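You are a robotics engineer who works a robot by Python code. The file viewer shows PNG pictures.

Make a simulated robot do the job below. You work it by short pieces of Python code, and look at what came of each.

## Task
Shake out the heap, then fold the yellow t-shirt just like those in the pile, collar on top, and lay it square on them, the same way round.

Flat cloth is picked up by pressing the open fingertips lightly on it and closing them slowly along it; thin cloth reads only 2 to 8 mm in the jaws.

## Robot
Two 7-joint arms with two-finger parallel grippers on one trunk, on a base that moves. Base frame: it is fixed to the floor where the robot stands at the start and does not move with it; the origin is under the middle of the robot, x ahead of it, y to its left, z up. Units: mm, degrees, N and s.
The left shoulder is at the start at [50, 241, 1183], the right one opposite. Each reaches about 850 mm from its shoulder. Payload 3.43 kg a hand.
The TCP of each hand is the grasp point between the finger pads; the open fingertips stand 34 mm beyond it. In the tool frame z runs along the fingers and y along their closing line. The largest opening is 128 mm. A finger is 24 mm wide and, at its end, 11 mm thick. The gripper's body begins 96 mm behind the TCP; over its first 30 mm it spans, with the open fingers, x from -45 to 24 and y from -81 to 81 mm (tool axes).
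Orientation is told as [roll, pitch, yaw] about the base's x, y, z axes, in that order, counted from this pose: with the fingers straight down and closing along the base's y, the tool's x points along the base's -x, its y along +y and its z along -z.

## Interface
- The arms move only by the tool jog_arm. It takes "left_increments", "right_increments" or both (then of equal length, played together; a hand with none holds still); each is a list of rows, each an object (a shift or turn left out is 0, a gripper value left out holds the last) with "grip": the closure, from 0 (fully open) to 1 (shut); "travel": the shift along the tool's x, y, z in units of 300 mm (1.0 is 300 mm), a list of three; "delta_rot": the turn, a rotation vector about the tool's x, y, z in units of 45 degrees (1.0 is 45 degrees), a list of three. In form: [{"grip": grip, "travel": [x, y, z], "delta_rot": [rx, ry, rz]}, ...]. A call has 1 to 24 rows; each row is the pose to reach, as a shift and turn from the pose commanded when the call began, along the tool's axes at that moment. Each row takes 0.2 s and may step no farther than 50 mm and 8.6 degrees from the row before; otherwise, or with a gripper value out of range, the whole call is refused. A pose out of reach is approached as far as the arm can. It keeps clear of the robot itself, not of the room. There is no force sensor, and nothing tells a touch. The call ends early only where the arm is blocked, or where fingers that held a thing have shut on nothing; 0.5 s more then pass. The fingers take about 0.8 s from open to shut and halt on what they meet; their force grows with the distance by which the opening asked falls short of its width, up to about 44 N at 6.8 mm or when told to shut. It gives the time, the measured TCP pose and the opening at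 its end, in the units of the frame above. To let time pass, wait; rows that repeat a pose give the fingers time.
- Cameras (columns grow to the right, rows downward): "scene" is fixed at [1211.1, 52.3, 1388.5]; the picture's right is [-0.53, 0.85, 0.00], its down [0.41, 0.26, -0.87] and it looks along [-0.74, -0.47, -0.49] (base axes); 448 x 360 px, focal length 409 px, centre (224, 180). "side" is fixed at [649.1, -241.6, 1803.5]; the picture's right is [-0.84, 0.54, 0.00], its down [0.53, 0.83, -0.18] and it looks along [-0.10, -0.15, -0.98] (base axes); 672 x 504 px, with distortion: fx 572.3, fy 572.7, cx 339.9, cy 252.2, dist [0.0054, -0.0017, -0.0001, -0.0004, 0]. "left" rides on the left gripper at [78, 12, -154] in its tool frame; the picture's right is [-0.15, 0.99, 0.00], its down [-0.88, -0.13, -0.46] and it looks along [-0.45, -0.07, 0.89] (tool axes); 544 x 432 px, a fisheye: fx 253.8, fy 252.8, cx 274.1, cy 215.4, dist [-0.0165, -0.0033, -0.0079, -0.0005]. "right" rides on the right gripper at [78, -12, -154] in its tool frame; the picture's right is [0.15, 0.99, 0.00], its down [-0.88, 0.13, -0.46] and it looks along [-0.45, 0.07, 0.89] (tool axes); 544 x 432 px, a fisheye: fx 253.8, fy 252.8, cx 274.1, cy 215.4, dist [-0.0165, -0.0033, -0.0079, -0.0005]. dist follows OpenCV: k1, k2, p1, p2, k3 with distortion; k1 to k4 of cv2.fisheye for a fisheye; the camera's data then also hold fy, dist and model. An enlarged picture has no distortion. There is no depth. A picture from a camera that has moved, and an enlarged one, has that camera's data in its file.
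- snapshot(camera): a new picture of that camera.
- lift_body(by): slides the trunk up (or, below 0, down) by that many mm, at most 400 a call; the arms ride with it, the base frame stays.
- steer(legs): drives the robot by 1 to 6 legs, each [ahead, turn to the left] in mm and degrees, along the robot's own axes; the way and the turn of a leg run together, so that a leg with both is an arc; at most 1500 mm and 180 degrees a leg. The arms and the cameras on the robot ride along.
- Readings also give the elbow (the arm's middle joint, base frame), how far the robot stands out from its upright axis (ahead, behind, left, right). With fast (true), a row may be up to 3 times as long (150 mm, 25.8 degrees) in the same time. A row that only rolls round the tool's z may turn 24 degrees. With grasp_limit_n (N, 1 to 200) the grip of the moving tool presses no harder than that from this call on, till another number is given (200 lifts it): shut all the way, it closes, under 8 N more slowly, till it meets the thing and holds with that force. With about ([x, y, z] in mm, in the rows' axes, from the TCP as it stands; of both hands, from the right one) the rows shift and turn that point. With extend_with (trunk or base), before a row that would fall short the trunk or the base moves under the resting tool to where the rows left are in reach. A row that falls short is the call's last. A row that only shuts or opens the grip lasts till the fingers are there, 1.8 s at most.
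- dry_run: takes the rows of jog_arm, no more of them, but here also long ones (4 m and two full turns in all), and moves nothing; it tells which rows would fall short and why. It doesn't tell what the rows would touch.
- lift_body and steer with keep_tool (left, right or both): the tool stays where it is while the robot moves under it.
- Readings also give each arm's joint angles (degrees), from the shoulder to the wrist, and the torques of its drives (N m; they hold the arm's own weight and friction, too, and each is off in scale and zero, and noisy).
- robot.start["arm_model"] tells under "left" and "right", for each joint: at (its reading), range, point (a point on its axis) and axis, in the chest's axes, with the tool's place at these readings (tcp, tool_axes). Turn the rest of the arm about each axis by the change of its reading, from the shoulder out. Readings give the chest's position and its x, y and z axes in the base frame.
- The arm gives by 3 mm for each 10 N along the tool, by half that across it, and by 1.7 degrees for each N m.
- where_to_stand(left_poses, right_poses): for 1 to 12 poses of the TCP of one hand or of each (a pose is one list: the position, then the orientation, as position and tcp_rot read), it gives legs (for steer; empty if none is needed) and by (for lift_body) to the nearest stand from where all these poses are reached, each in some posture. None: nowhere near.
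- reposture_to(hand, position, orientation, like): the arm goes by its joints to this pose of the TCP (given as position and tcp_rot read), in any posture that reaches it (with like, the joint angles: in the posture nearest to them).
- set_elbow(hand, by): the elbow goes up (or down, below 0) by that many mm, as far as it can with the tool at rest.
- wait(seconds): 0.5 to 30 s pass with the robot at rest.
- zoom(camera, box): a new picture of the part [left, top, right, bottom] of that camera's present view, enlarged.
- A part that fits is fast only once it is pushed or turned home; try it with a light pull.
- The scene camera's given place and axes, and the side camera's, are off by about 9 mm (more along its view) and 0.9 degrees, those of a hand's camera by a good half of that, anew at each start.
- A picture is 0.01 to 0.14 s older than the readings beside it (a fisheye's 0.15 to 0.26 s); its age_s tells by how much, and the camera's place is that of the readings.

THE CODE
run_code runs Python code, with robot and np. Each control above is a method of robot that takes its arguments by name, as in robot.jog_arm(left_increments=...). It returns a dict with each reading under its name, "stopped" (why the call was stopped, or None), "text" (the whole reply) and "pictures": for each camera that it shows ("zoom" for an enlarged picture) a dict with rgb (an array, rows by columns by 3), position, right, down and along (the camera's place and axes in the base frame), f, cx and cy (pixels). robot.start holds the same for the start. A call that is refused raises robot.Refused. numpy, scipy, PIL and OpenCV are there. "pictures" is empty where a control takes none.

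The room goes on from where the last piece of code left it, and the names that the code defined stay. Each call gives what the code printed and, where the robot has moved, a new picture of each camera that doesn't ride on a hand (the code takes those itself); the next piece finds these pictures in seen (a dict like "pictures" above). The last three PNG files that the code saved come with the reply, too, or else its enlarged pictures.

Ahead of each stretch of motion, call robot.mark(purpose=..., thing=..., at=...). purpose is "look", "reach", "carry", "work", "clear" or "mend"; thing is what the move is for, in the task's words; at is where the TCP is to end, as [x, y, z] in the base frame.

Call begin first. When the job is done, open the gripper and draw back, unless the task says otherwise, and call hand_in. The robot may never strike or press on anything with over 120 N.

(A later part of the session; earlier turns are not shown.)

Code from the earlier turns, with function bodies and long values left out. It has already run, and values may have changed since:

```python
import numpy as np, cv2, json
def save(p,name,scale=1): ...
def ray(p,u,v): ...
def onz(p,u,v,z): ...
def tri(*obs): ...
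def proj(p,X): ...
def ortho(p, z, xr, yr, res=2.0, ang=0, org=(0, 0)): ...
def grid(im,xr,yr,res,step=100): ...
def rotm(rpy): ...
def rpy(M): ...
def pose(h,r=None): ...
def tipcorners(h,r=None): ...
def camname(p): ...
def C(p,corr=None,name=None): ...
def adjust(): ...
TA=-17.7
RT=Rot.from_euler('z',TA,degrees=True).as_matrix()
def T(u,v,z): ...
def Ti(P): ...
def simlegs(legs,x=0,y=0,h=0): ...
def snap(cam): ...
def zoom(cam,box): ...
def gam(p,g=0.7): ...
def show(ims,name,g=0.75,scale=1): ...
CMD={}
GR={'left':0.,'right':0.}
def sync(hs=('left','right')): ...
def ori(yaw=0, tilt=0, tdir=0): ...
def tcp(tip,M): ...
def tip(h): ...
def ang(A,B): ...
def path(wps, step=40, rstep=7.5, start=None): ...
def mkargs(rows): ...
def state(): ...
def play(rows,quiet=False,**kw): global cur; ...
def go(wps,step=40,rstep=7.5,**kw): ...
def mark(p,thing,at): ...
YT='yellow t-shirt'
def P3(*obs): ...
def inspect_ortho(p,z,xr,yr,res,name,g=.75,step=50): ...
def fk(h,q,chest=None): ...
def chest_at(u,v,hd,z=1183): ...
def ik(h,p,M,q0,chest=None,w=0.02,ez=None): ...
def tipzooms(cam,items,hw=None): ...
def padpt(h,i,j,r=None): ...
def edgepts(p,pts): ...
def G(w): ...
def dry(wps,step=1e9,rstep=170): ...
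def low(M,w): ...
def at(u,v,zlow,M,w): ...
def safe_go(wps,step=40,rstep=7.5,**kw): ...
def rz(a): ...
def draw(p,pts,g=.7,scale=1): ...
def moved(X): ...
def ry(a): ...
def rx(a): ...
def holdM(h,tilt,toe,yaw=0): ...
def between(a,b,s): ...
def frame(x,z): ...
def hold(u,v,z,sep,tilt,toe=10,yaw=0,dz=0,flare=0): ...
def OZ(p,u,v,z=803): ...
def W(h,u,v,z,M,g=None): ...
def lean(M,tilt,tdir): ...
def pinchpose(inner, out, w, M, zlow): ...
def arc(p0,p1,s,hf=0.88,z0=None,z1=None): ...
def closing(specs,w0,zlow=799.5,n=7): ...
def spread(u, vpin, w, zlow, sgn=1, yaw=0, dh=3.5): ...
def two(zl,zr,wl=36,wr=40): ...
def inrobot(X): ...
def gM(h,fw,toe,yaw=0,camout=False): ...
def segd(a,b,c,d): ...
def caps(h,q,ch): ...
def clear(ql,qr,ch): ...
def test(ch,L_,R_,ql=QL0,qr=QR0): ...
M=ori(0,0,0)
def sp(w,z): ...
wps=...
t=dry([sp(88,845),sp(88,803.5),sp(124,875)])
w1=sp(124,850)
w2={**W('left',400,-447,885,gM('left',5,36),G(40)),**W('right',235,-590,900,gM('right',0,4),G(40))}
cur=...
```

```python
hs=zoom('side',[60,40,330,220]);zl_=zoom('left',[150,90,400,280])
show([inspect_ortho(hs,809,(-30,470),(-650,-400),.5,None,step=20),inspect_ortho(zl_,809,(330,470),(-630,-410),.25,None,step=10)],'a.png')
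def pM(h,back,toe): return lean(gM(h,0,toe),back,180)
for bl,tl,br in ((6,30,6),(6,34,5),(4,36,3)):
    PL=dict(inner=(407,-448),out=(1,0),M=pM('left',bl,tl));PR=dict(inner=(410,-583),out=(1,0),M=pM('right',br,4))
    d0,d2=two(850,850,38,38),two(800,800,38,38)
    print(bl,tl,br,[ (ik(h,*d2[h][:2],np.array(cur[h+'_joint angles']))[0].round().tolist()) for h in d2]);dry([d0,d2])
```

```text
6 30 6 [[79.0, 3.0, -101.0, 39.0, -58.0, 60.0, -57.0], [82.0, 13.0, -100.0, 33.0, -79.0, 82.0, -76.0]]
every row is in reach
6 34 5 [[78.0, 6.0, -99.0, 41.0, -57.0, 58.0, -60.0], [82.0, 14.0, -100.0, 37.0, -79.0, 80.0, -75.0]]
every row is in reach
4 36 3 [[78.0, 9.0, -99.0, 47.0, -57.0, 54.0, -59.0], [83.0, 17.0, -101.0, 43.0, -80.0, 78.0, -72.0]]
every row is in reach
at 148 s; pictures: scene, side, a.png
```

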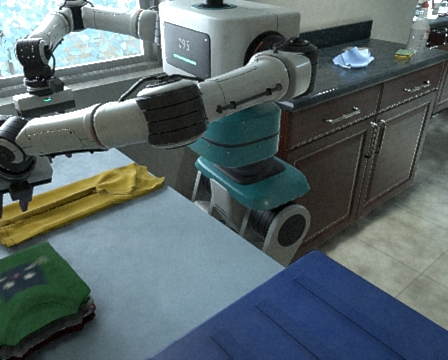

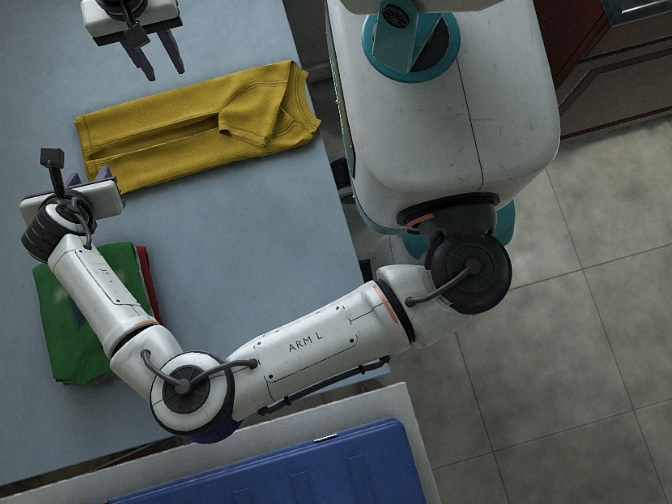

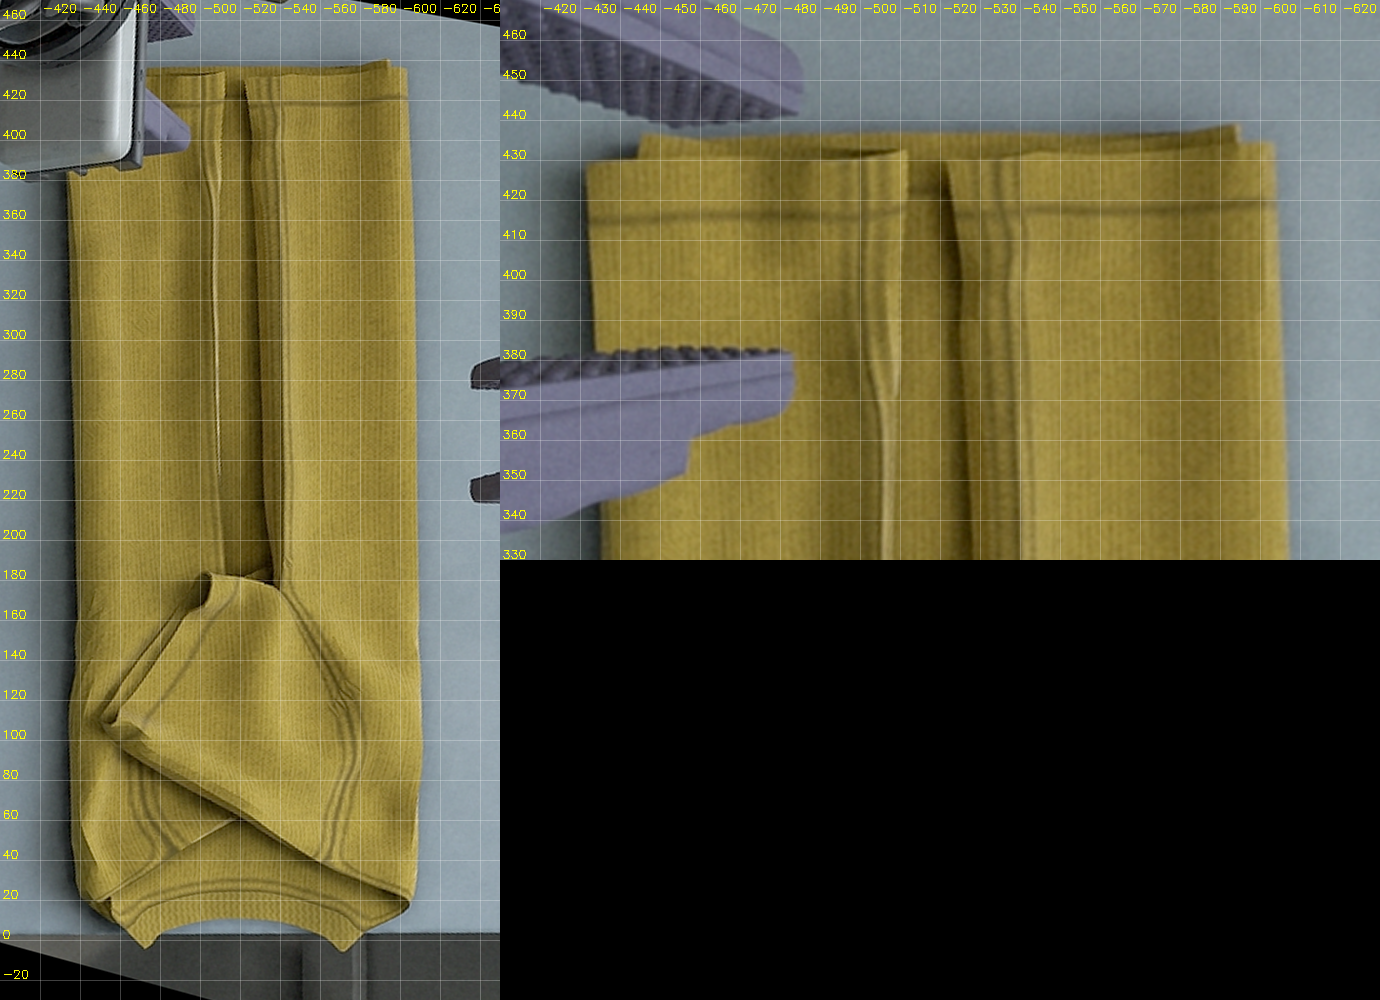

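```python
PL=dict(inner=(404,-457),out=(1,0),M=pM('left',6,30));PR=dict(inner=(408,-585),out=(1,0),M=pM('right',6,4))
d0,d1,d2=two(855,860,39,39),two(820,820,39,39),two(799.5,799.5,39,39)
t=dry([d0,d1,d2])
if 'every row' in t:
    mark('reach',YT,d2['right'][0])
    go([d0,dict(d1,step=20),dict(d2,step=7)],35)
    a0_=zoom('left',[235,140,335,240]);b0_=zoom('right',[225,140,325,240])
    mark('work',YT,d2['right'][0])
    go(closing({'left':PL,'right':PR},{'left':39,'right':39},zlow=800.5,n=6))
    a=zoom('left',[215,100,345,230]);b=zoom('right',[205,100,335,230])
    show([a0_,b0_],'a.png',.8,1.1);show([a,b],'b.png',.8,1.3)
```

```text
every row is in reach
left tip(uvz) [ 422.9 -456.9  809.3] err [-0.6  0.2  0.6] 0.3 w 39.3 q [80, 2, -103, 38, -57, 60, -57] elb [223, -139, 1123]
right tip(uvz) [ 427.2 -584.2  804.3] err [-0.4  0.7  0.7] 0.4 w 39.5 q [82, 14, -101, 34, -78, 81, -76] elb [168, -659, 1139]
t 151.1 chest [-153.4 -330.  1183.3]
left tip(uvz) [ 405.9 -457.2  808.8] err [ 0.3 -0.   0.9] 0.4 w 4.0 q [81, 5, -104, 48, -58, 56, -52] elb [227, -118, 1128]
right tip(uvz) [ 410.4 -584.2  805.4] err [0.9 0.8 2.7] 0.1 w 3.2 q [83, 19, -102, 45, -79, 80, -70] elb [159, -687, 1145]
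t 153.1 chest [-153.3 -329.9 1183.3]
at 153 s; pictures: scene, side, a.png, b.png
```

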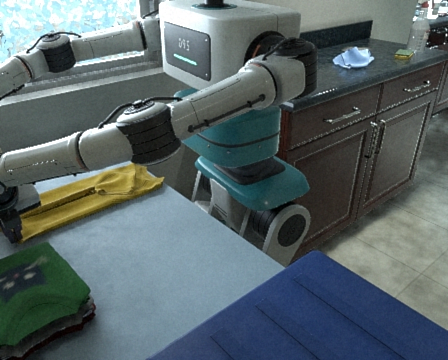

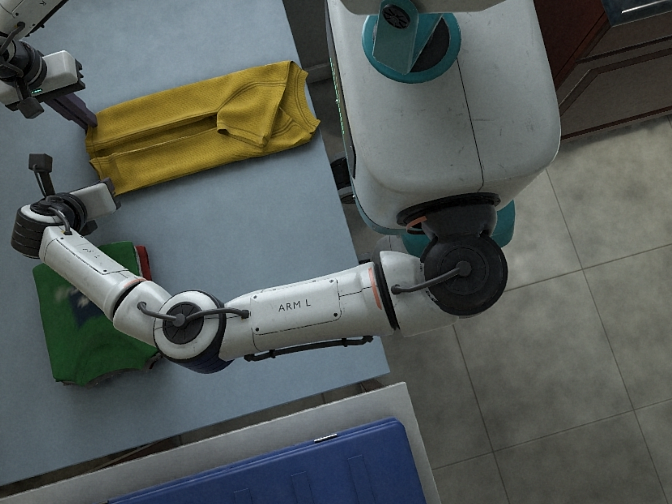

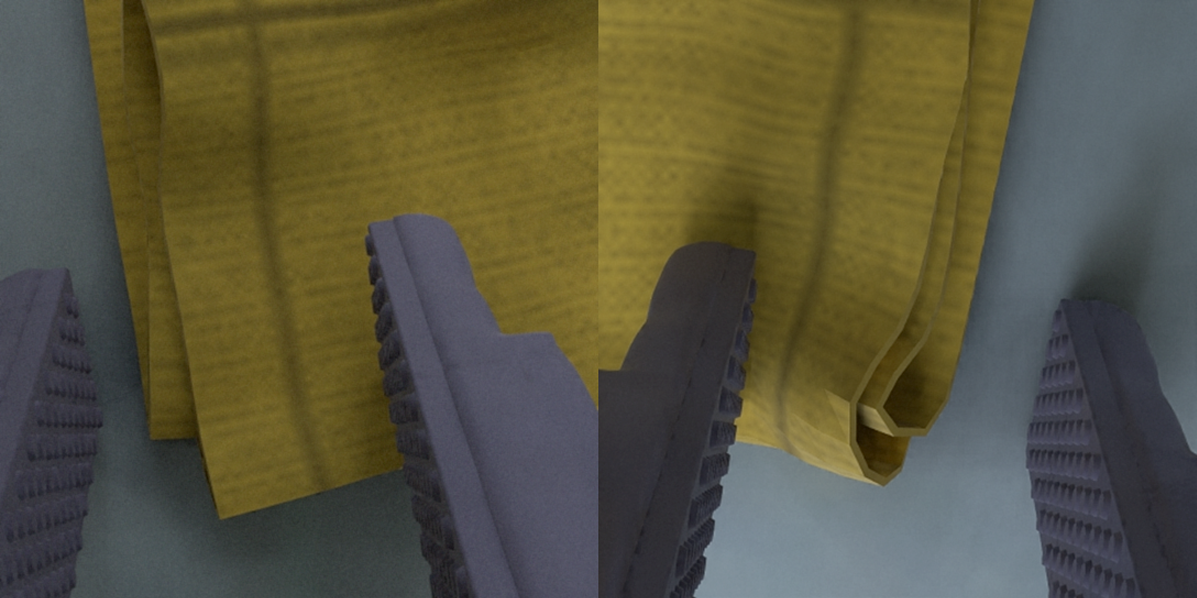

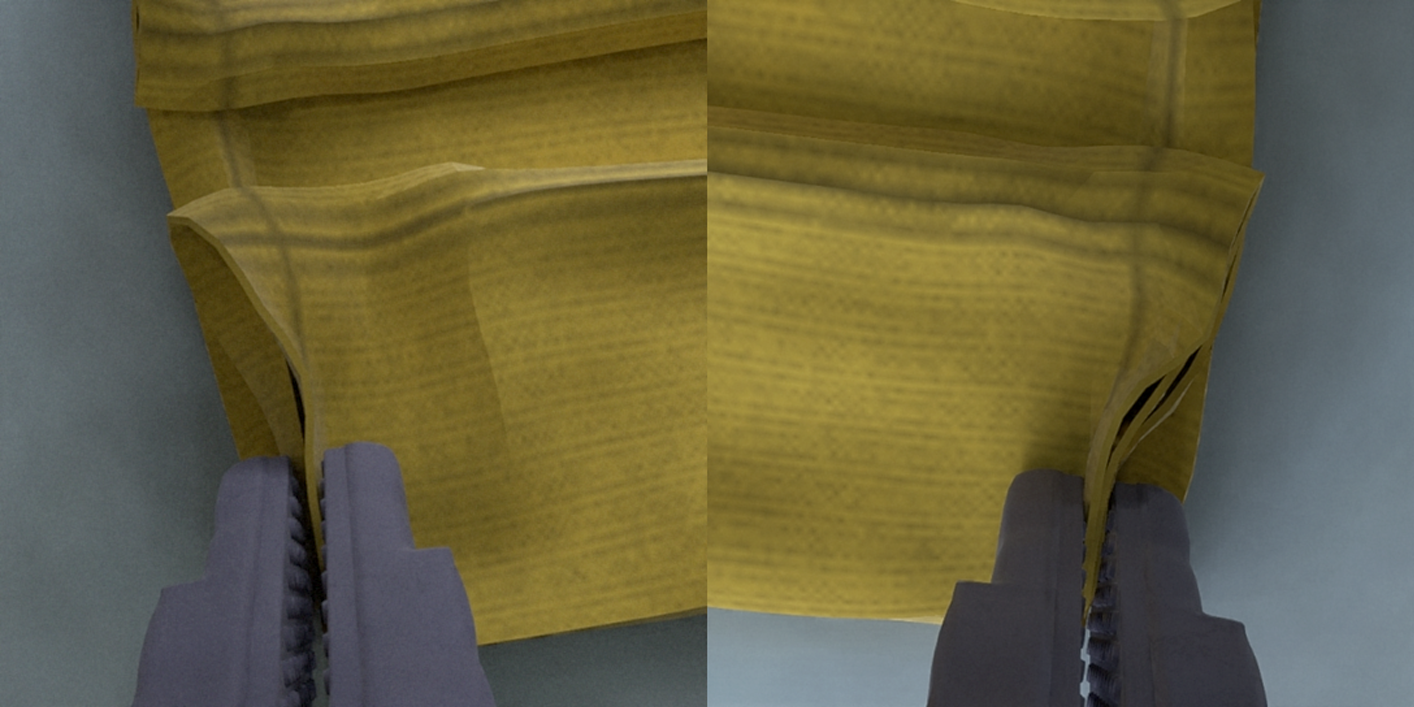

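```python
def fpose(u,z,s):
    w={}
    for h,v0,v1,du,toe in(('left',-457,-462.5,-1.5,30),('right',-585,-590.5,1.5,4)):
        M=between(pM(h,6,toe),gM(h,15,toe),s)
        w[h]=(tcp(T(u+du*(1-s*.7),v0+(v1-v0)*s,z+(4 if h=='left' else 0)),M),M,1.0)
    return w
def ell(th): return 223.5+183.5*np.cos(th),805+(822-805)*th/np.pi+148*np.sin(th)**1.1
ths=np.linspace(0,np.radians(77),9)[1:]
h1=[fpose(*ell(t),t/np.pi) for t in ths]
t=dry(h1)
if 'every row' in t:
    mark('work',YT,fpose(40,822,1)['right'][0])
    if go(h1,35):
        cur=robot.steer(legs=[[-88,0]])
        print(cur['stopped'],Ti(list(cur['robot x, y, heading'][:2])+[0]),cur['robot x, y, heading'][2]-TA);sync();state()
        a=zoom('scene',[0,100,200,260]);b=snap('left');c=snap('right');show([a,b,c],'a.png',.8,1.2)
```

```text
every row is in reach
left tip(uvz) [ 263.8 -458.8  959.9] err [ 0.1  0.4 -0.1] 0.3 w 3.8 q [112, 19, -113, 105, -73, 41, -5] elb [209, -42, 1288]
right tip(uvz) [ 265.4 -587.4  956. ] err [-0.4 -0.  -0.1] 0.1 w 3.2 q [106, 52, -102, 110, -80, 82, -40] elb [47, -826, 1236]
t 155.3 chest [-152.9 -330.1 1182.2]
None [-238.5 -324.4    0. ] -6.0
left tip(uvz) [ 176.7 -450.7  960.4] err [0. 0. 0.] 0.0 w 3.8 q [112, 19, -113, 106, -73, 40, -5] elb [123, -33, 1288]
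right tip(uvz) [ 179.1 -578.9  956.5] err [0. 0. 0.] 0.0 w 3.2 q [106, 52, -102, 110, -80, 82, -40] elb [-39, -817, 1236]
t 156.8 chest [-239.7 -321.2 1182.2]
at 157 s; pictures: scene, side, a.png
```

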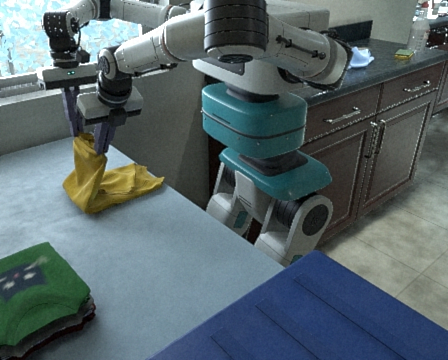

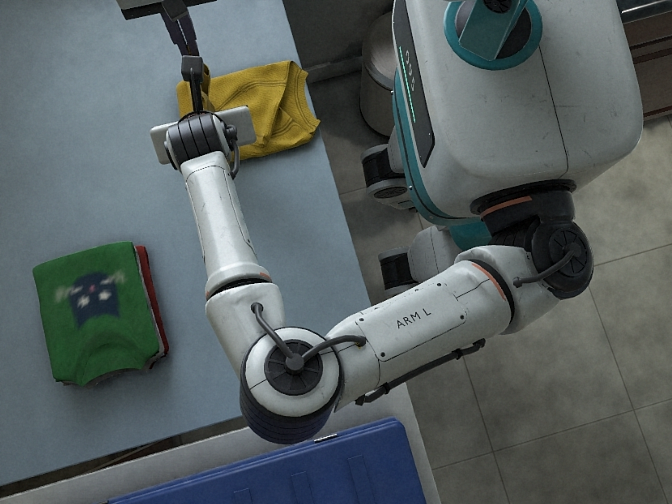

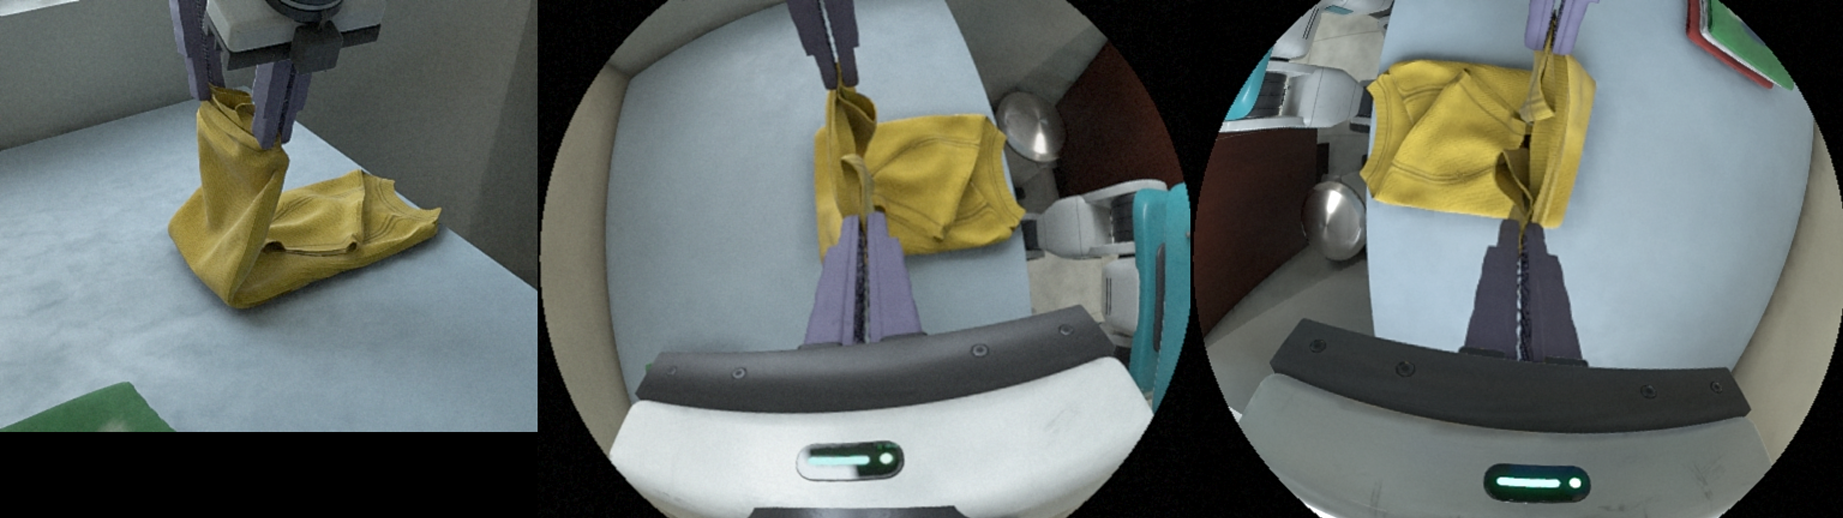

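```python
def fpose2(u,z,s,wid=1.5):
    w=fpose(u,z,s)
    for h,sg in(('left',1),('right',-1)): w[h]=(w[h][0]+RT@np.array([0,sg*wid,0]),)+w[h][1:]
    return w
ths=np.linspace(np.radians(104),np.pi,9)[1:]
h2=[fpose2(ell(t)[0]+3,ell(t)[1]+3,t/np.pi) for t in ths[:-1]]+[fpose2(43,824,1)]
t=dry(h2)
if 'every row' in t:
    mark('work',YT,h2[-1]['right'][0])
    go(h2,28)
    a=zoom('scene',[40,130,180,240]);b=snap('left');c=snap('right');show([a,b,c],'a.png',.8,1.2)
    hs=zoom('side',[150,40,340,190])
    show([inspect_ortho(p,815,(-30,260),(-650,-400),.42,None,step=20) for p in (hs,b,c)],'b.png')
```

```text
right hand would fall short: row 6, 7, 8 (row 6: joint 4 at its end (1 is at the shoulder); short by 9.0 mm and 1.0 degrees; the last pose is in reach with the trunk moved by -250.0 mm; with extend_with the robot looks for a place from which the rows are in reach)
at 157 s; pictures: scene, side
```

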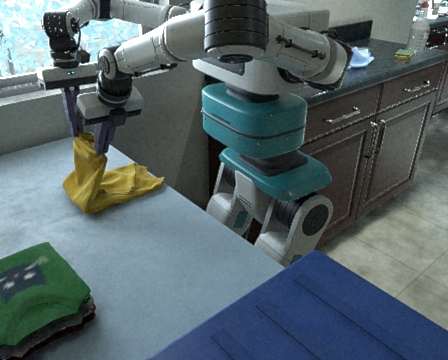

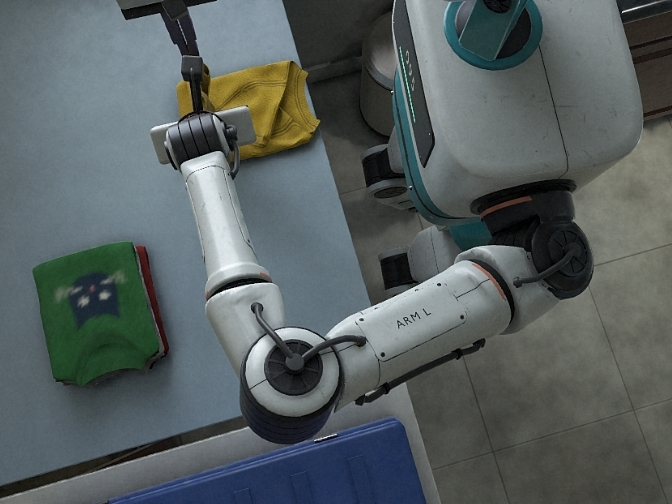

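```python
q0=np.array(cur['right_joint angles']);print(cur['trunk travel left (down, up)'])
for zc_ in (1182,1225):
  ch=(np.array([*cur['chest position'][:2],zc_]),np.array(cur['chest axes']).T)
  for u,z,fw,toe in ((43,824,15,4),(43,824,8,4),(43,824,10,12),(30,808,12,4),(30,808,12,12),(30,808,8,4),(60,880,8,4),(60,880,0,4)):
    M=gM('right',fw,toe);q,e,el=ik('right',tcp(T(u,-591,z),M),M,q0,ch);print(zc_,u,z,fw,toe,q.round(),round(e,1),el.round())
```

```text
[-353.0, 48.0]
1182 43 824 15 4 [  81.   75. -108.  142. -123.   67.  -23.] 15.2 [-148. -869. 1161.]
1182 43 824 8 4 [  87.   72. -111.  141. -115.   69.  -23.] 0.0 [-132. -865. 1170.]
1182 43 824 10 12 [  87.   81. -112.  140. -112.   59.  -35.] 0.0 [-179. -875. 1171.]
1182 30 808 12 4 [  80.   74. -110.  142. -124.   66.  -22.] 10.1 [-146. -868. 1158.]
1182 30 808 12 12 [  83.   83. -114.  142. -120.   56.  -32.] 0.0 [-192. -876. 1167.]
1182 30 808 8 4 [  84.   73. -112.  142. -120.   68.  -21.] 0.0 [-137. -866. 1163.]
1182 60 880 8 4 [  97.   72. -107.  140. -102.   75.  -26.] 0.0 [-130. -865. 1191.]
1182 60 880 0 4 [  99.   67. -107.  133.  -92.   78.  -30.] 0.0 [-105. -856. 1197.]
1225 43 824 15 4 [  76.   73. -113.  141. -137.   63.  -16.] 0.0 [-143. -866. 1190.]
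1225 43 824 8 4 [  80.   69. -113.  137. -123.   65.  -21.] 0.0 [-122. -861. 1196.]
1225 43 824 10 12 [  80.   77. -114.  136. -120.   53.  -32.] 0.0 [-164. -872. 1202.]
1225 30 808 12 4 [  74.   72. -114.  140. -136.   62.  -16.] 0.0 [-138. -865. 1185.]
1225 30 808 12 12 [  75.   79. -115.  137. -129.   50.  -28.] 0.0 [-175. -873. 1197.]
1225 30 808 8 4 [  76.   70. -114.  137. -128.   63.  -19.] 0.0 [-126. -862. 1188.]
1225 60 880 8 4 [  90.   70. -110.  138. -111.   70.  -25.] 0.0 [-123. -863. 1219.]
1225 60 880 0 4 [  92.   65. -110.  131.  -99.   73.  -30.] 0.0 [ -98. -854. 1224.]
at 157 s; pictures: none, as the robot has not moved
```

```python
def fpose2(u,z,s,wid=1.5):
    w={}
    for h,v0,v1,du,toe,fw,sg in(('left',-457,-462.5,-.5,30,14,1),('right',-585,-590.5,.5,5,6*s**3,-1)):
        M=gM(h,fw,toe)
        w[h]=(tcp(T(u+du,v0+(v1-v0)*s+sg*wid,z+(4 if h=='left' else 0)),M),M,1.0)
    return w
h2=[fpose2(ell(t)[0]+3,ell(t)[1]+3,t/np.pi) for t in ths[:-1]]+[fpose2(43,824,1)]
t=dry(h2)
if 'every row' in t:
    mark('work',YT,h2[-1]['right'][0])
    go(h2,28)
    a=zoom('scene',[40,130,180,240]);b=snap('left');c=snap('right');show([a,b,c],'a.png',.8,1.2)
    hs=zoom('side',[150,40,340,190])
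    show([inspect_ortho(p,815,(-30,260),(-650,-400),.42,None,step=20) for p in (hs,b,c)],'b.png')
```

```text
every row is in reach
left tip(uvz) [  42.3 -461.   827.9] err [-0.   0.  -0.1] 0.4 w 3.8 q [99, 2, -124, 127, -143, 50, 62] elb [142, -124, 1216]
right tip(uvz) [  44.3 -591.6  823.8] err [ 1.   0.4 -0.2] 0.4 w 3.2 q [93, 71, -116, 138, -110, 67, -26] elb [-128, -865, 1178]
t 160.3 chest [-239.5 -321.1 1181. ]
at 160 s; pictures: scene, side, a.png, b.png
```

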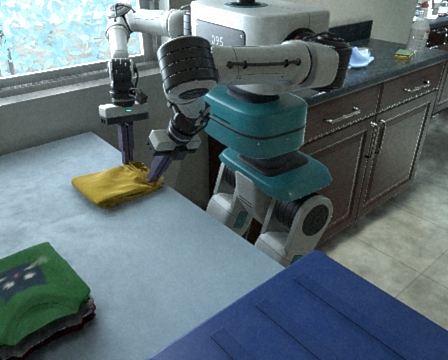

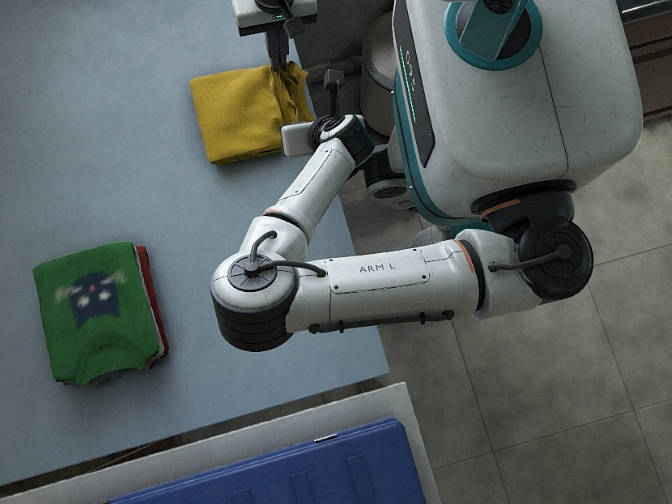

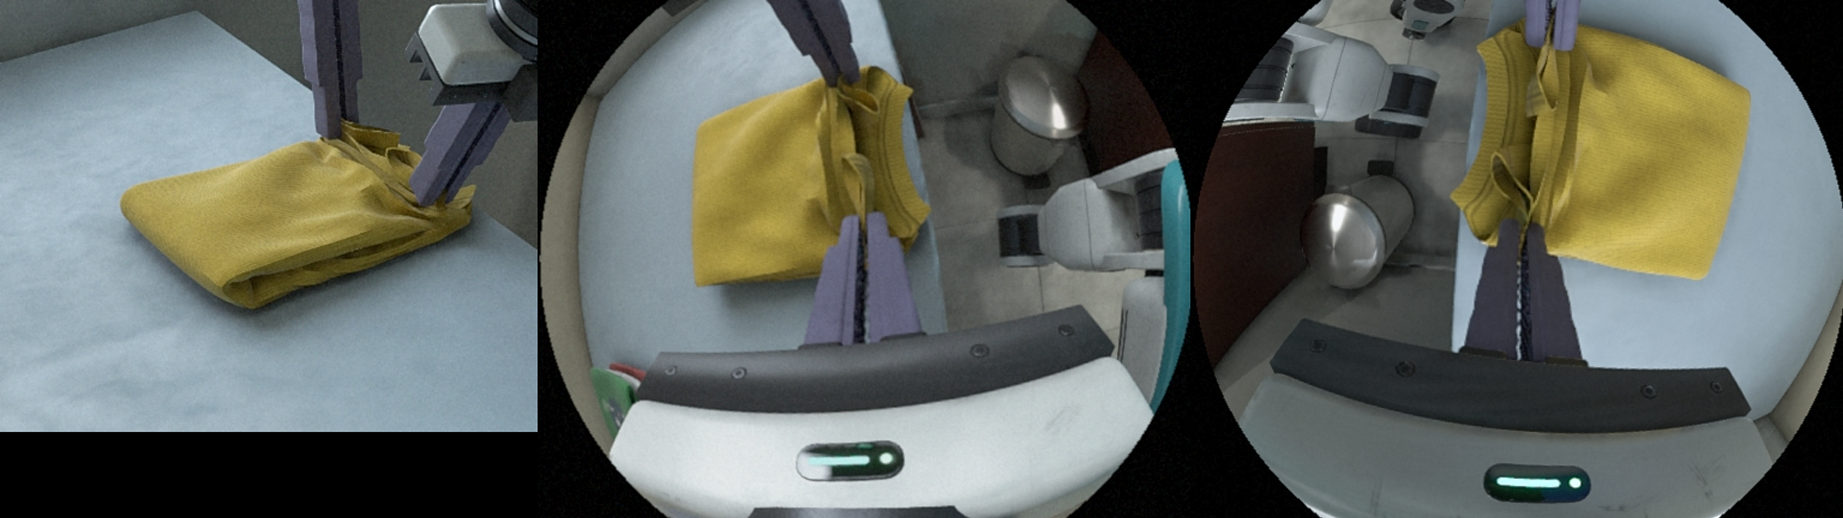

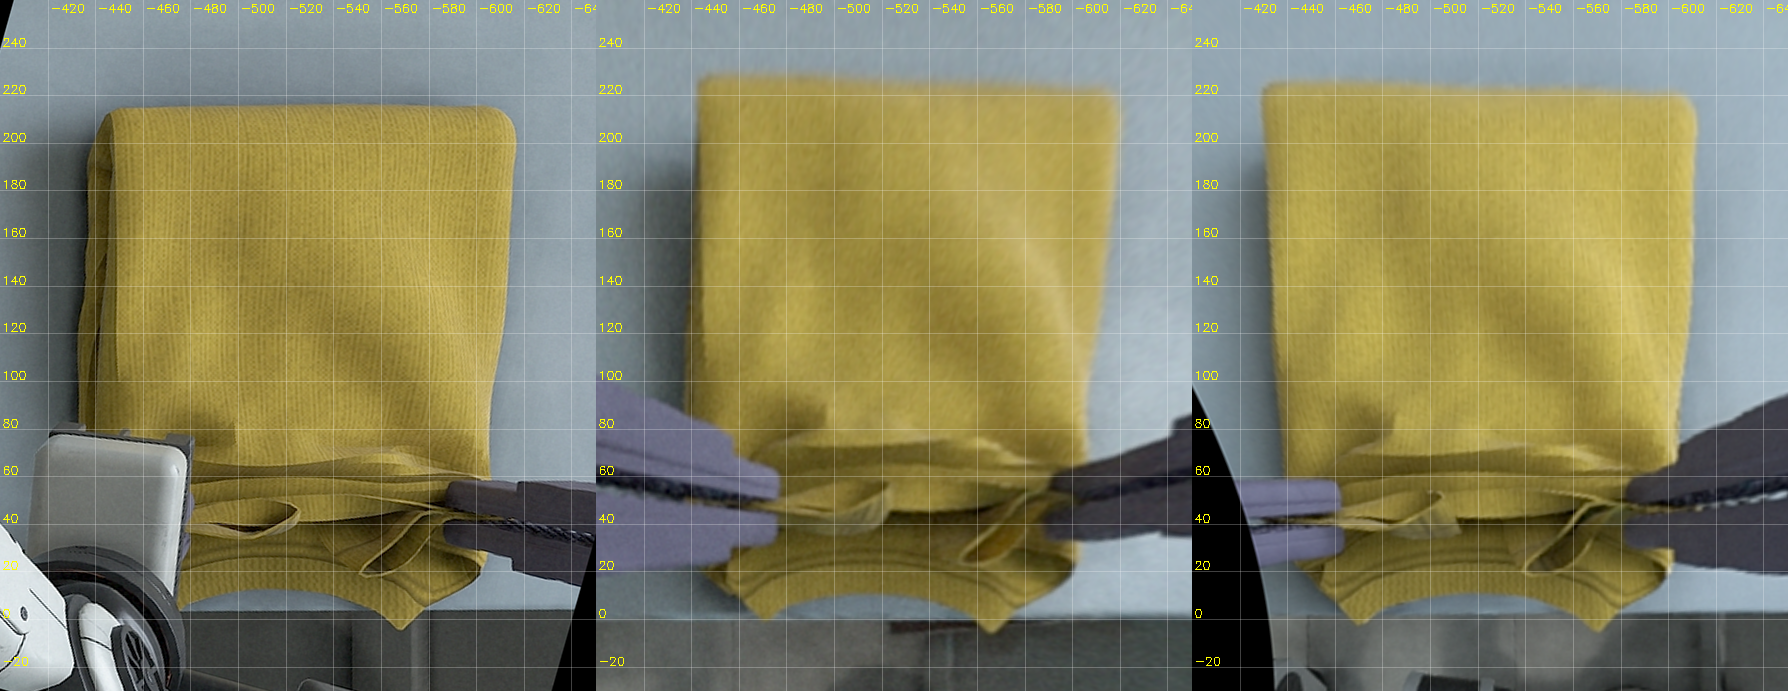

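```python
def spread2(w,zl,upin=102,dh=3.5):
    a=np.degrees(np.arcsin(dh/(w+11)));o={}
    for h,v,toe in(('left',-466,27),('right',-586,5)):
        M=pM(h,a,toe);o[h]=(at(upin-w/2,v,zl,M,w),M,G(w))
    return o
rel={h:(CMD[h][0]+RT@np.array([-4,0,1]),CMD[h][1],G(24)) for h in CMD}
up={h:(CMD[h][0]+RT@np.array([-4,0,38]),CMD[h][1],G(24)) for h in CMD}
sw=[spread2(w,808.5) for w in (15,23,31,39,47,55,63,71,79,87,95,103,103)]
t=dry([rel,up,spread2(8,858),spread2(8,808.5),sw[3],sw[-1]])
if 'every row' in t:
    mark('work',YT,sw[-1]['right'][0])
    go([dict(rel,n=2),rel,dict(up,step=20),dict(spread2(8,858),step=25),dict(spread2(8,828),step=16),dict(spread2(8,808.5),step=7)],30)
    go(sw,30)
    a=zoom('scene',[60,140,180,230]);b=snap('left');c=snap('right');show([a,b,c],'a.png',.8,1.2)
    hs=zoom('side',[150,40,340,190])
    show([inspect_ortho(p,815,(-30,260),(-650,-400),.42,None,step=20) for p in (hs,b,c)],'b.png')
```

```text
every row is in reach
left tip(uvz) [  97.4 -466.2  817.7] err [-0.5 -0.2  1.1] 0.2 w 7.4 q [97, 9, -122, 100, -74, 31, -3] elb [145, -87, 1210]
right tip(uvz) [  98.  -585.9  813.1] err [-0.  -0.   0.8] 0.3 w 8.4 q [91, 53, -111, 110, -85, 73, -41] elb [-39, -823, 1179]
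t 163.7 chest [-240.1 -321.  1182.4]
left tip(uvz) [  50.7 -466.2  816.9] err [ 0.  -0.1  1. ] 0.5 w 103.5 q [103, 3, -126, 115, -114, 29, 42] elb [138, -120, 1241]
right tip(uvz) [  52.2 -586.1  812.5] err [ 1.5 -0.1  1.1] 0.4 w 102.8 q [91, 64, -114, 130, -101, 69, -29] elb [-92, -851, 1176]
t 166.7 chest [-239.8 -321.  1181.9]
at 167 s; pictures: scene, side, a.png, b.png
```

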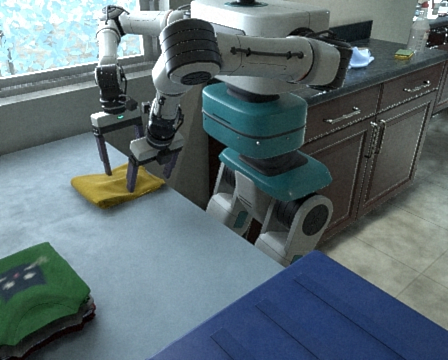

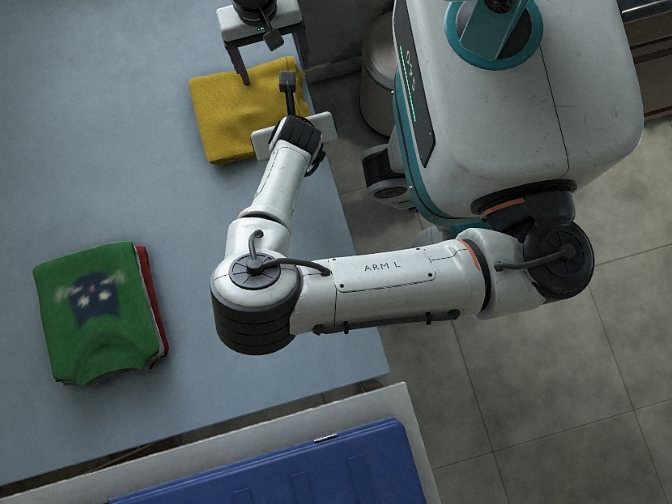

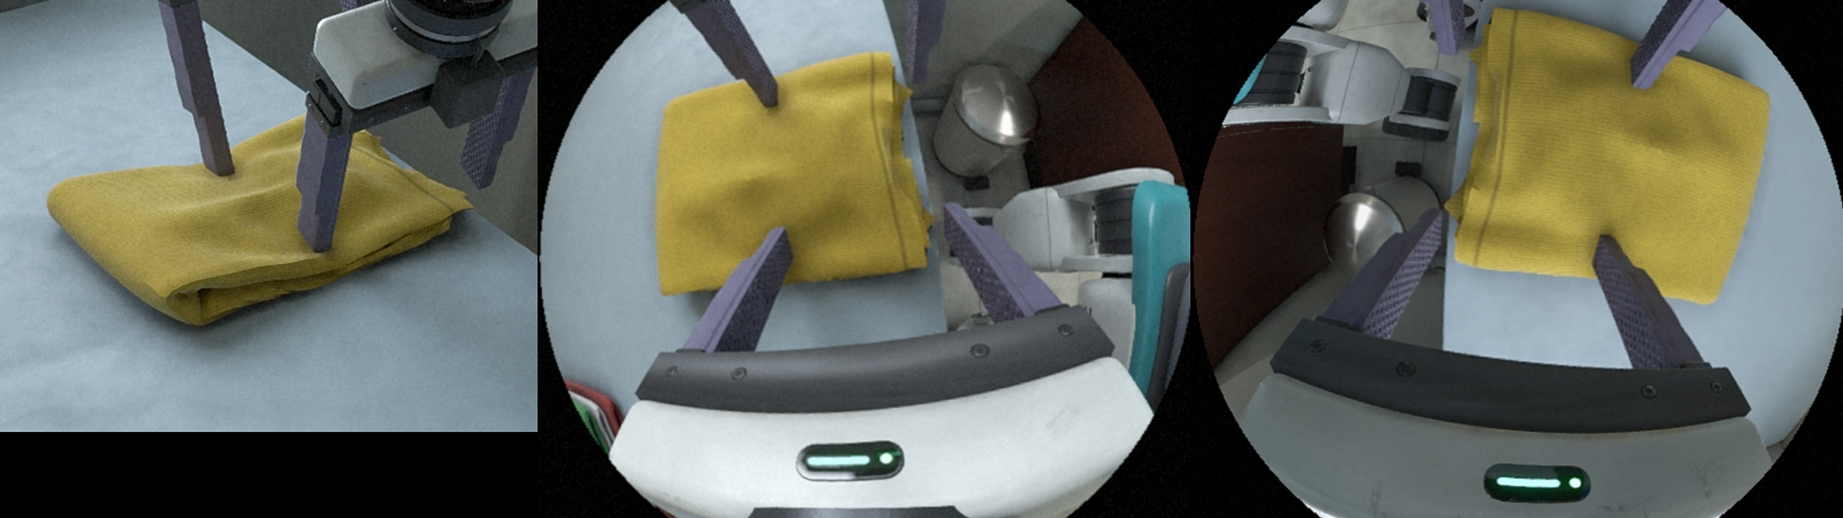

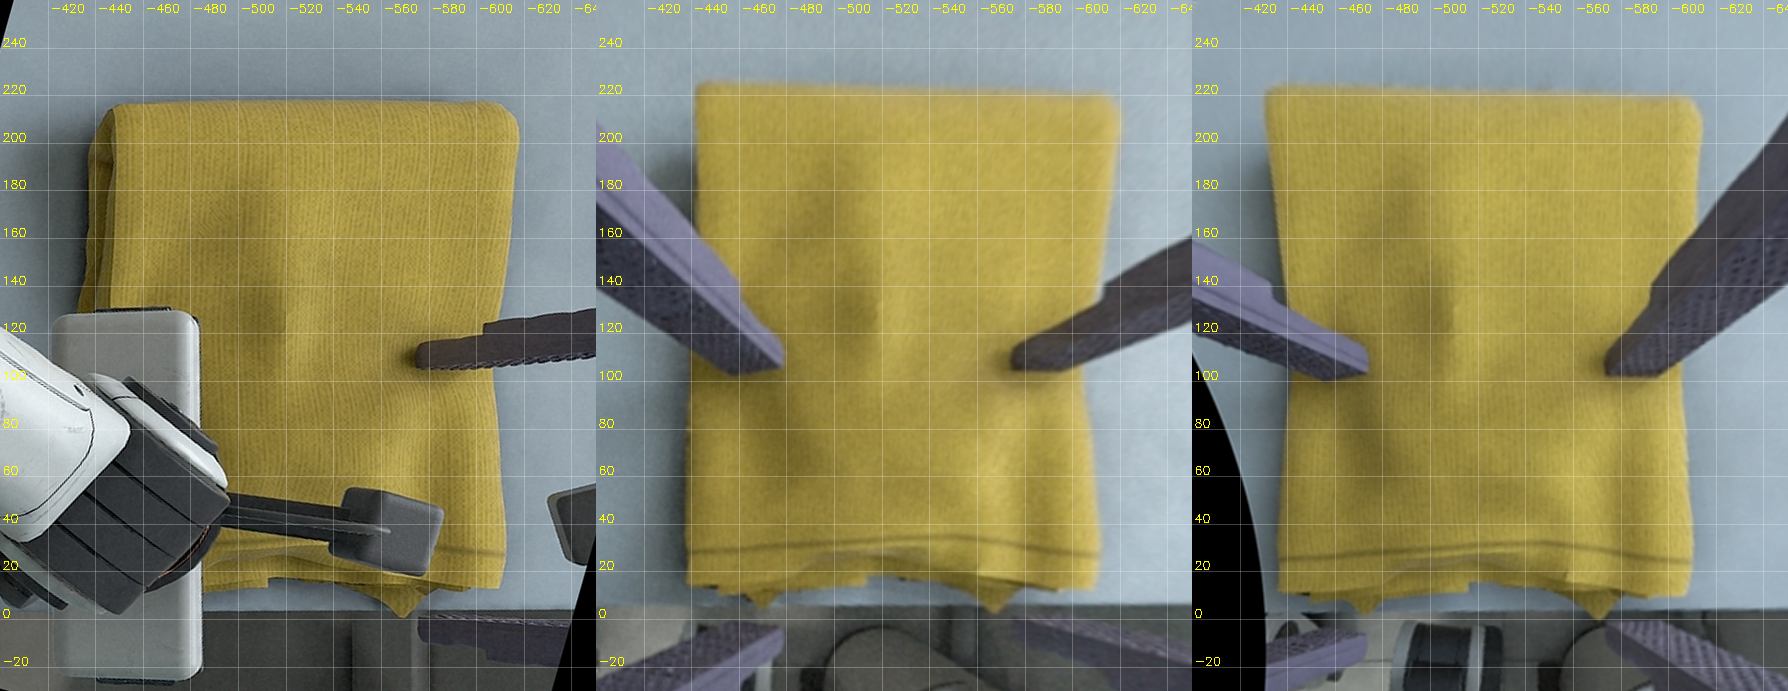

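```python
GM={'left':gM('left',10,27),'right':gM('right',8,4)};GV={'left':-459,'right':-593.5}
def gp(w,zf,uf=46,g=None):
    o={}
    for h in GM:
        M=GM[h];Mt=RT.T@M;y=Mt[:,1]*np.sign(Mt[0,1])       # towards the far finger
        c=np.array([uf,GV[h],0.])-y*w/2;c[1]=GV[h]
        c[2]=zf-y[2]*w/2+12*abs(Mt[2,0])
        o[h]=(tcp(T(*c),M),M,G(w) if g is None else g)
    return o
up={h:(CMD[h][0]+[0,0,26],CMD[h][1],GR[h]) for h in CMD}
cl=[gp(w,807.5) for w in (44,38,32,26,20,14)]+[gp(6,807.5,g=1.0)]*2
t=dry([up,gp(80,838,60),gp(50,838),gp(50,807.5),cl[-1]])
if 'every row' in t:
    mark('reach',YT,cl[-1]['right'][0])
    go([dict(up,step=15),dict(gp(80,838,62),n=2),dict(gp(50,838),n=2),gp(50,822),dict(gp(50,807.5),step=7)],30)
    a0_=zoom('left',[225,120,345,240]);b0_=zoom('right',[205,120,325,240])
    go(cl)
    a=zoom('left',[205,80,355,230]);b=zoom('right',[195,80,345,230]);c=zoom('scene',[110,140,180,200])
    show([a0_,b0_],'a.png',.8,1.1);show([a,b,c],'b.png',.8,1.2)
```

```text
right hand would fall short: row 2, 3 (row 2: joint 4 at its end (1 is at the shoulder); short by 4.0 mm and 1.0 degrees; another posture of the arm reaches the last pose; with extend_with the robot looks for a place from which the rows are in reach)
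at 167 s; pictures: scene, side
```

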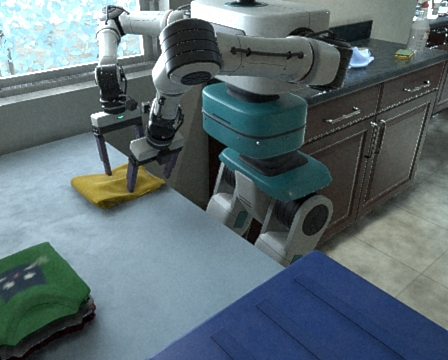

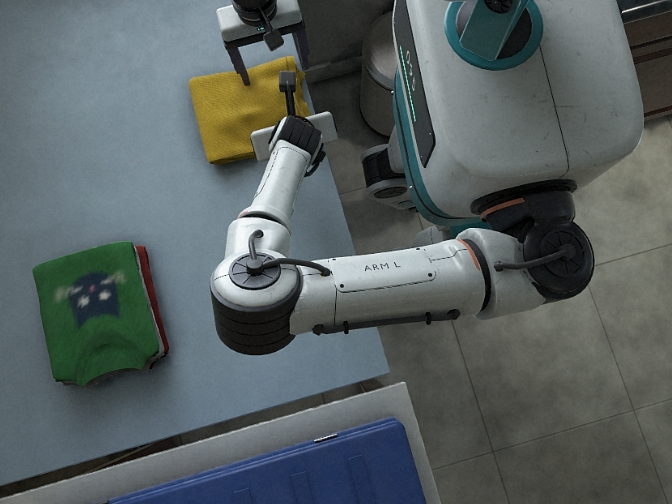

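```python
def gp(w,zf,uf=46,g=None,fr=7.5):
    o={}
    for h,M in (('left',gM('left',10,27)),('right',gM('right',fr,5))):
        Mt=RT.T@M;y=Mt[:,1]*np.sign(Mt[0,1])
        c=np.array([uf,GV[h],0.])-y*w/2;c[1]=GV[h]
        c[2]=zf-y[2]*w/2+12*abs(Mt[2,0])
        o[h]=(tcp(T(*c),M),M,G(w) if g is None else g)
    return o
cl=[gp(w,807.5) for w in (44,38,32,26,20,14)]+[gp(6,807.5,g=1.0)]*2
ap=[dict(up,step=15),dict(gp(76,836,66,fr=1),n=2),dict(gp(50,834,fr=3),n=2),gp(50,821,fr=5),dict(gp(50,807.5),step=7)]
t=dry(ap+cl)
if 'every row' in t:
    mark('reach',YT,cl[-1]['right'][0])
    if go(ap,30):
        a0_=zoom('left',[225,120,345,240]);b0_=zoom('right',[205,120,325,240])
        go(cl)
        a=zoom('left',[205,80,355,230]);b=zoom('right',[195,80,345,230]);c=zoom('scene',[110,140,180,200])
        show([a0_,b0_],'a.png',.8,1.1);show([a,b,c],'b.png',.8,1.2)
```

```text
every row is in reach
left tip(uvz) [  21.1 -458.9  808.5] err [-0.3 -0.   0. ] 0.3 w 49.8 q [98, -2, -125, 124, -139, 49, 63] elb [139, -146, 1214]
right tip(uvz) [  21.6 -593.2  805.9] err [0.5 0.3 0.6] 0.1 w 50.0 q [88, 74, -118, 142, -120, 65, -22] elb [-145, -868, 1170]
t 169.4 chest [-239.7 -321.1 1183.2]
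left tip(uvz) [  42.6 -459.3  812.8] err [-0.4 -0.2  0.4] 0.2 w 4.9 q [100, 0, -125, 123, -137, 44, 60] elb [139, -135, 1226]
right tip(uvz) [  43.  -593.5  808.7] err [-0.  -0.   0.6] 0.2 w 7.0 q [89, 72, -116, 139, -116, 65, -25] elb [-133, -865, 1171]
t 171.7 chest [-239.9 -321.1 1181.1]
at 172 s; pictures: scene, side, a.png, b.png
```

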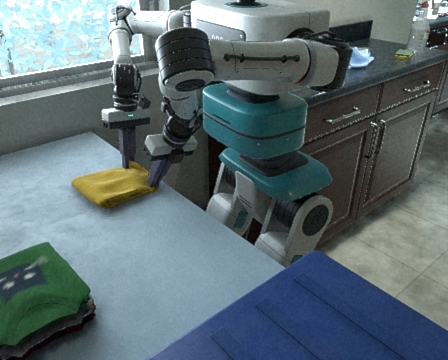

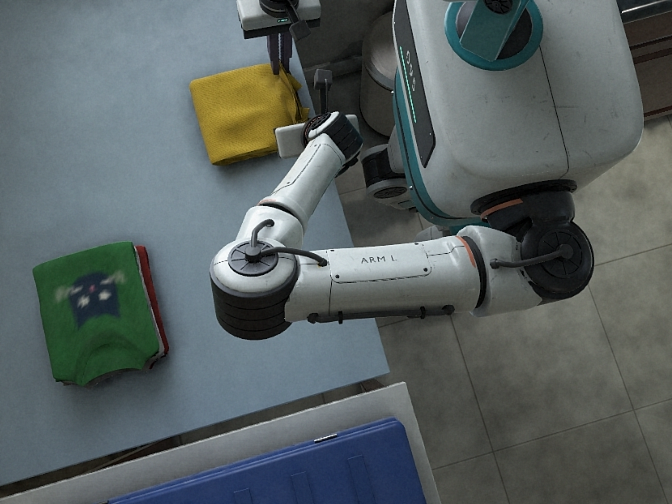

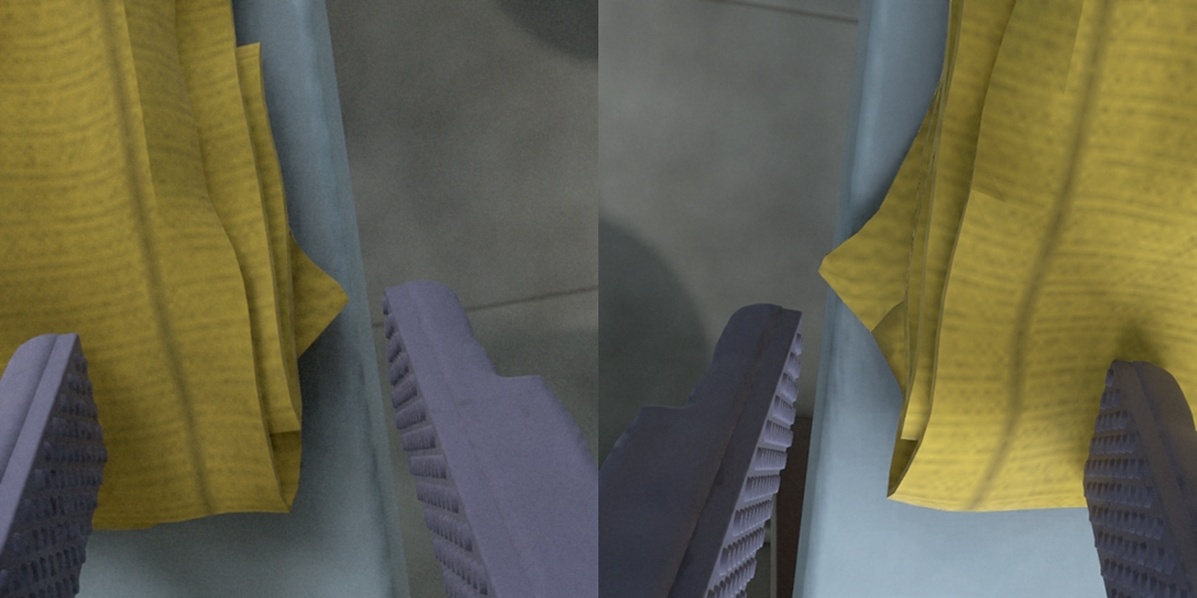

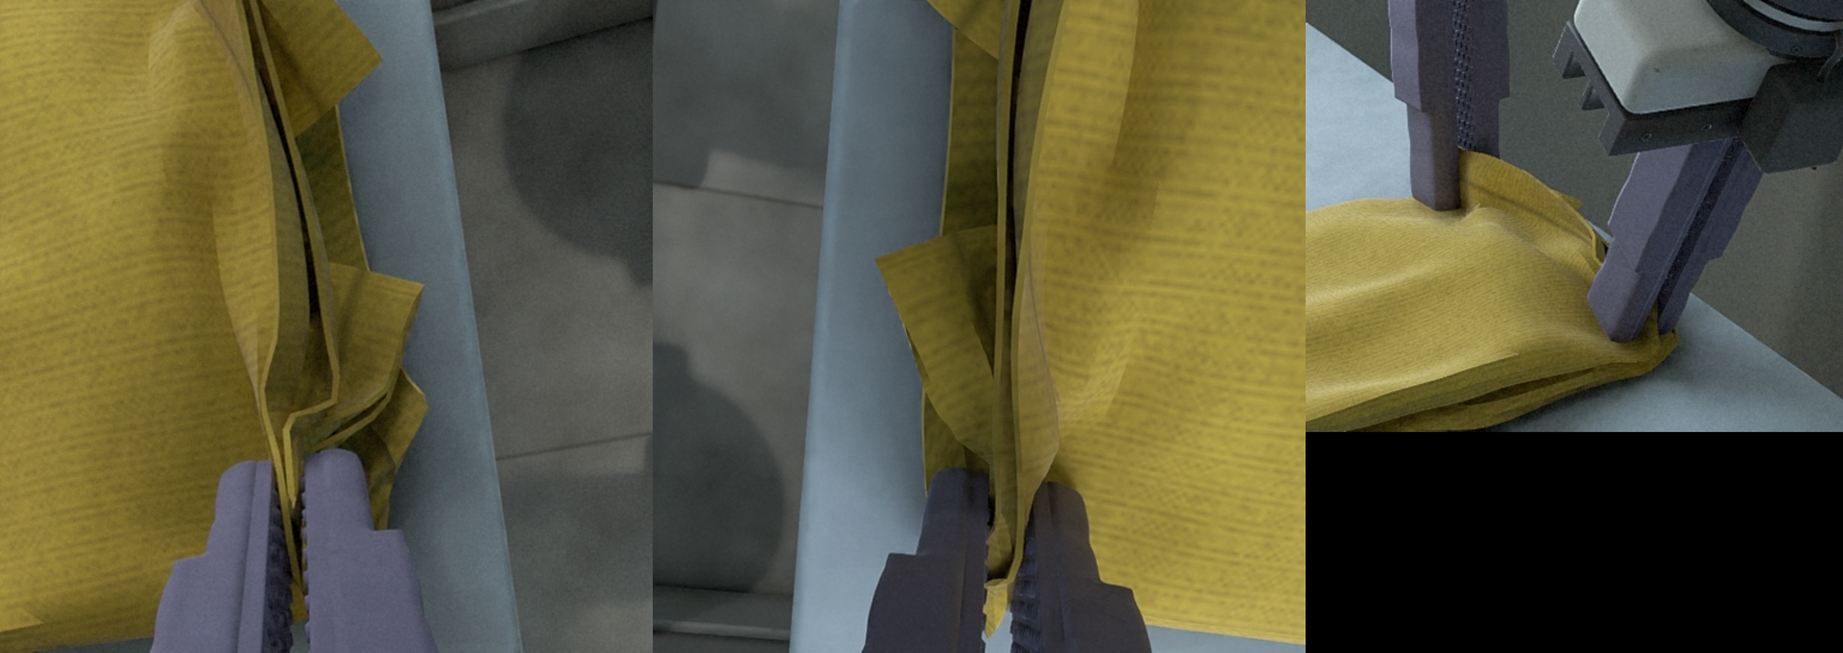

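```python
def cp_(u,z,fw,tl=27,tr=5):
    o={}
    for h,toe in(('left',tl),('right',tr)):
        M=gM(h,fw,toe);o[h]=(tcp(T(u,GV[h],z+(4 if h=='left' else 0)),M),M,1.0)
    return o
l1=[cp_(44,820,5),cp_(47,838,3),cp_(53,858,2)]
mark('carry',YT,T(450,-160,900))
if safe_go(l1,15):
    a=zoom('left',[190,60,400,260]);b=zoom('right',[150,60,360,260]);c=zoom('scene',[90,130,180,210])
    show([a,b,c],'b.png',.7,1.25)
```

```text
left tip(uvz) [  52.2 -458.9  862.5] err [-0.7  0.2  0.5] 0.1 w 4.9 q [113, 3, -125, 121, -112, 29, 46] elb [125, -118, 1293]
right tip(uvz) [  53.3 -593.7  858.7] err [ 0.2 -0.2  0.7] 0.1 w 6.8 q [97, 69, -111, 135, -98, 73, -30] elb [-119, -862, 1192]
t 173.1 chest [-239.6 -321.1 1183.1]
at 173 s; pictures: scene, side, b.png
```

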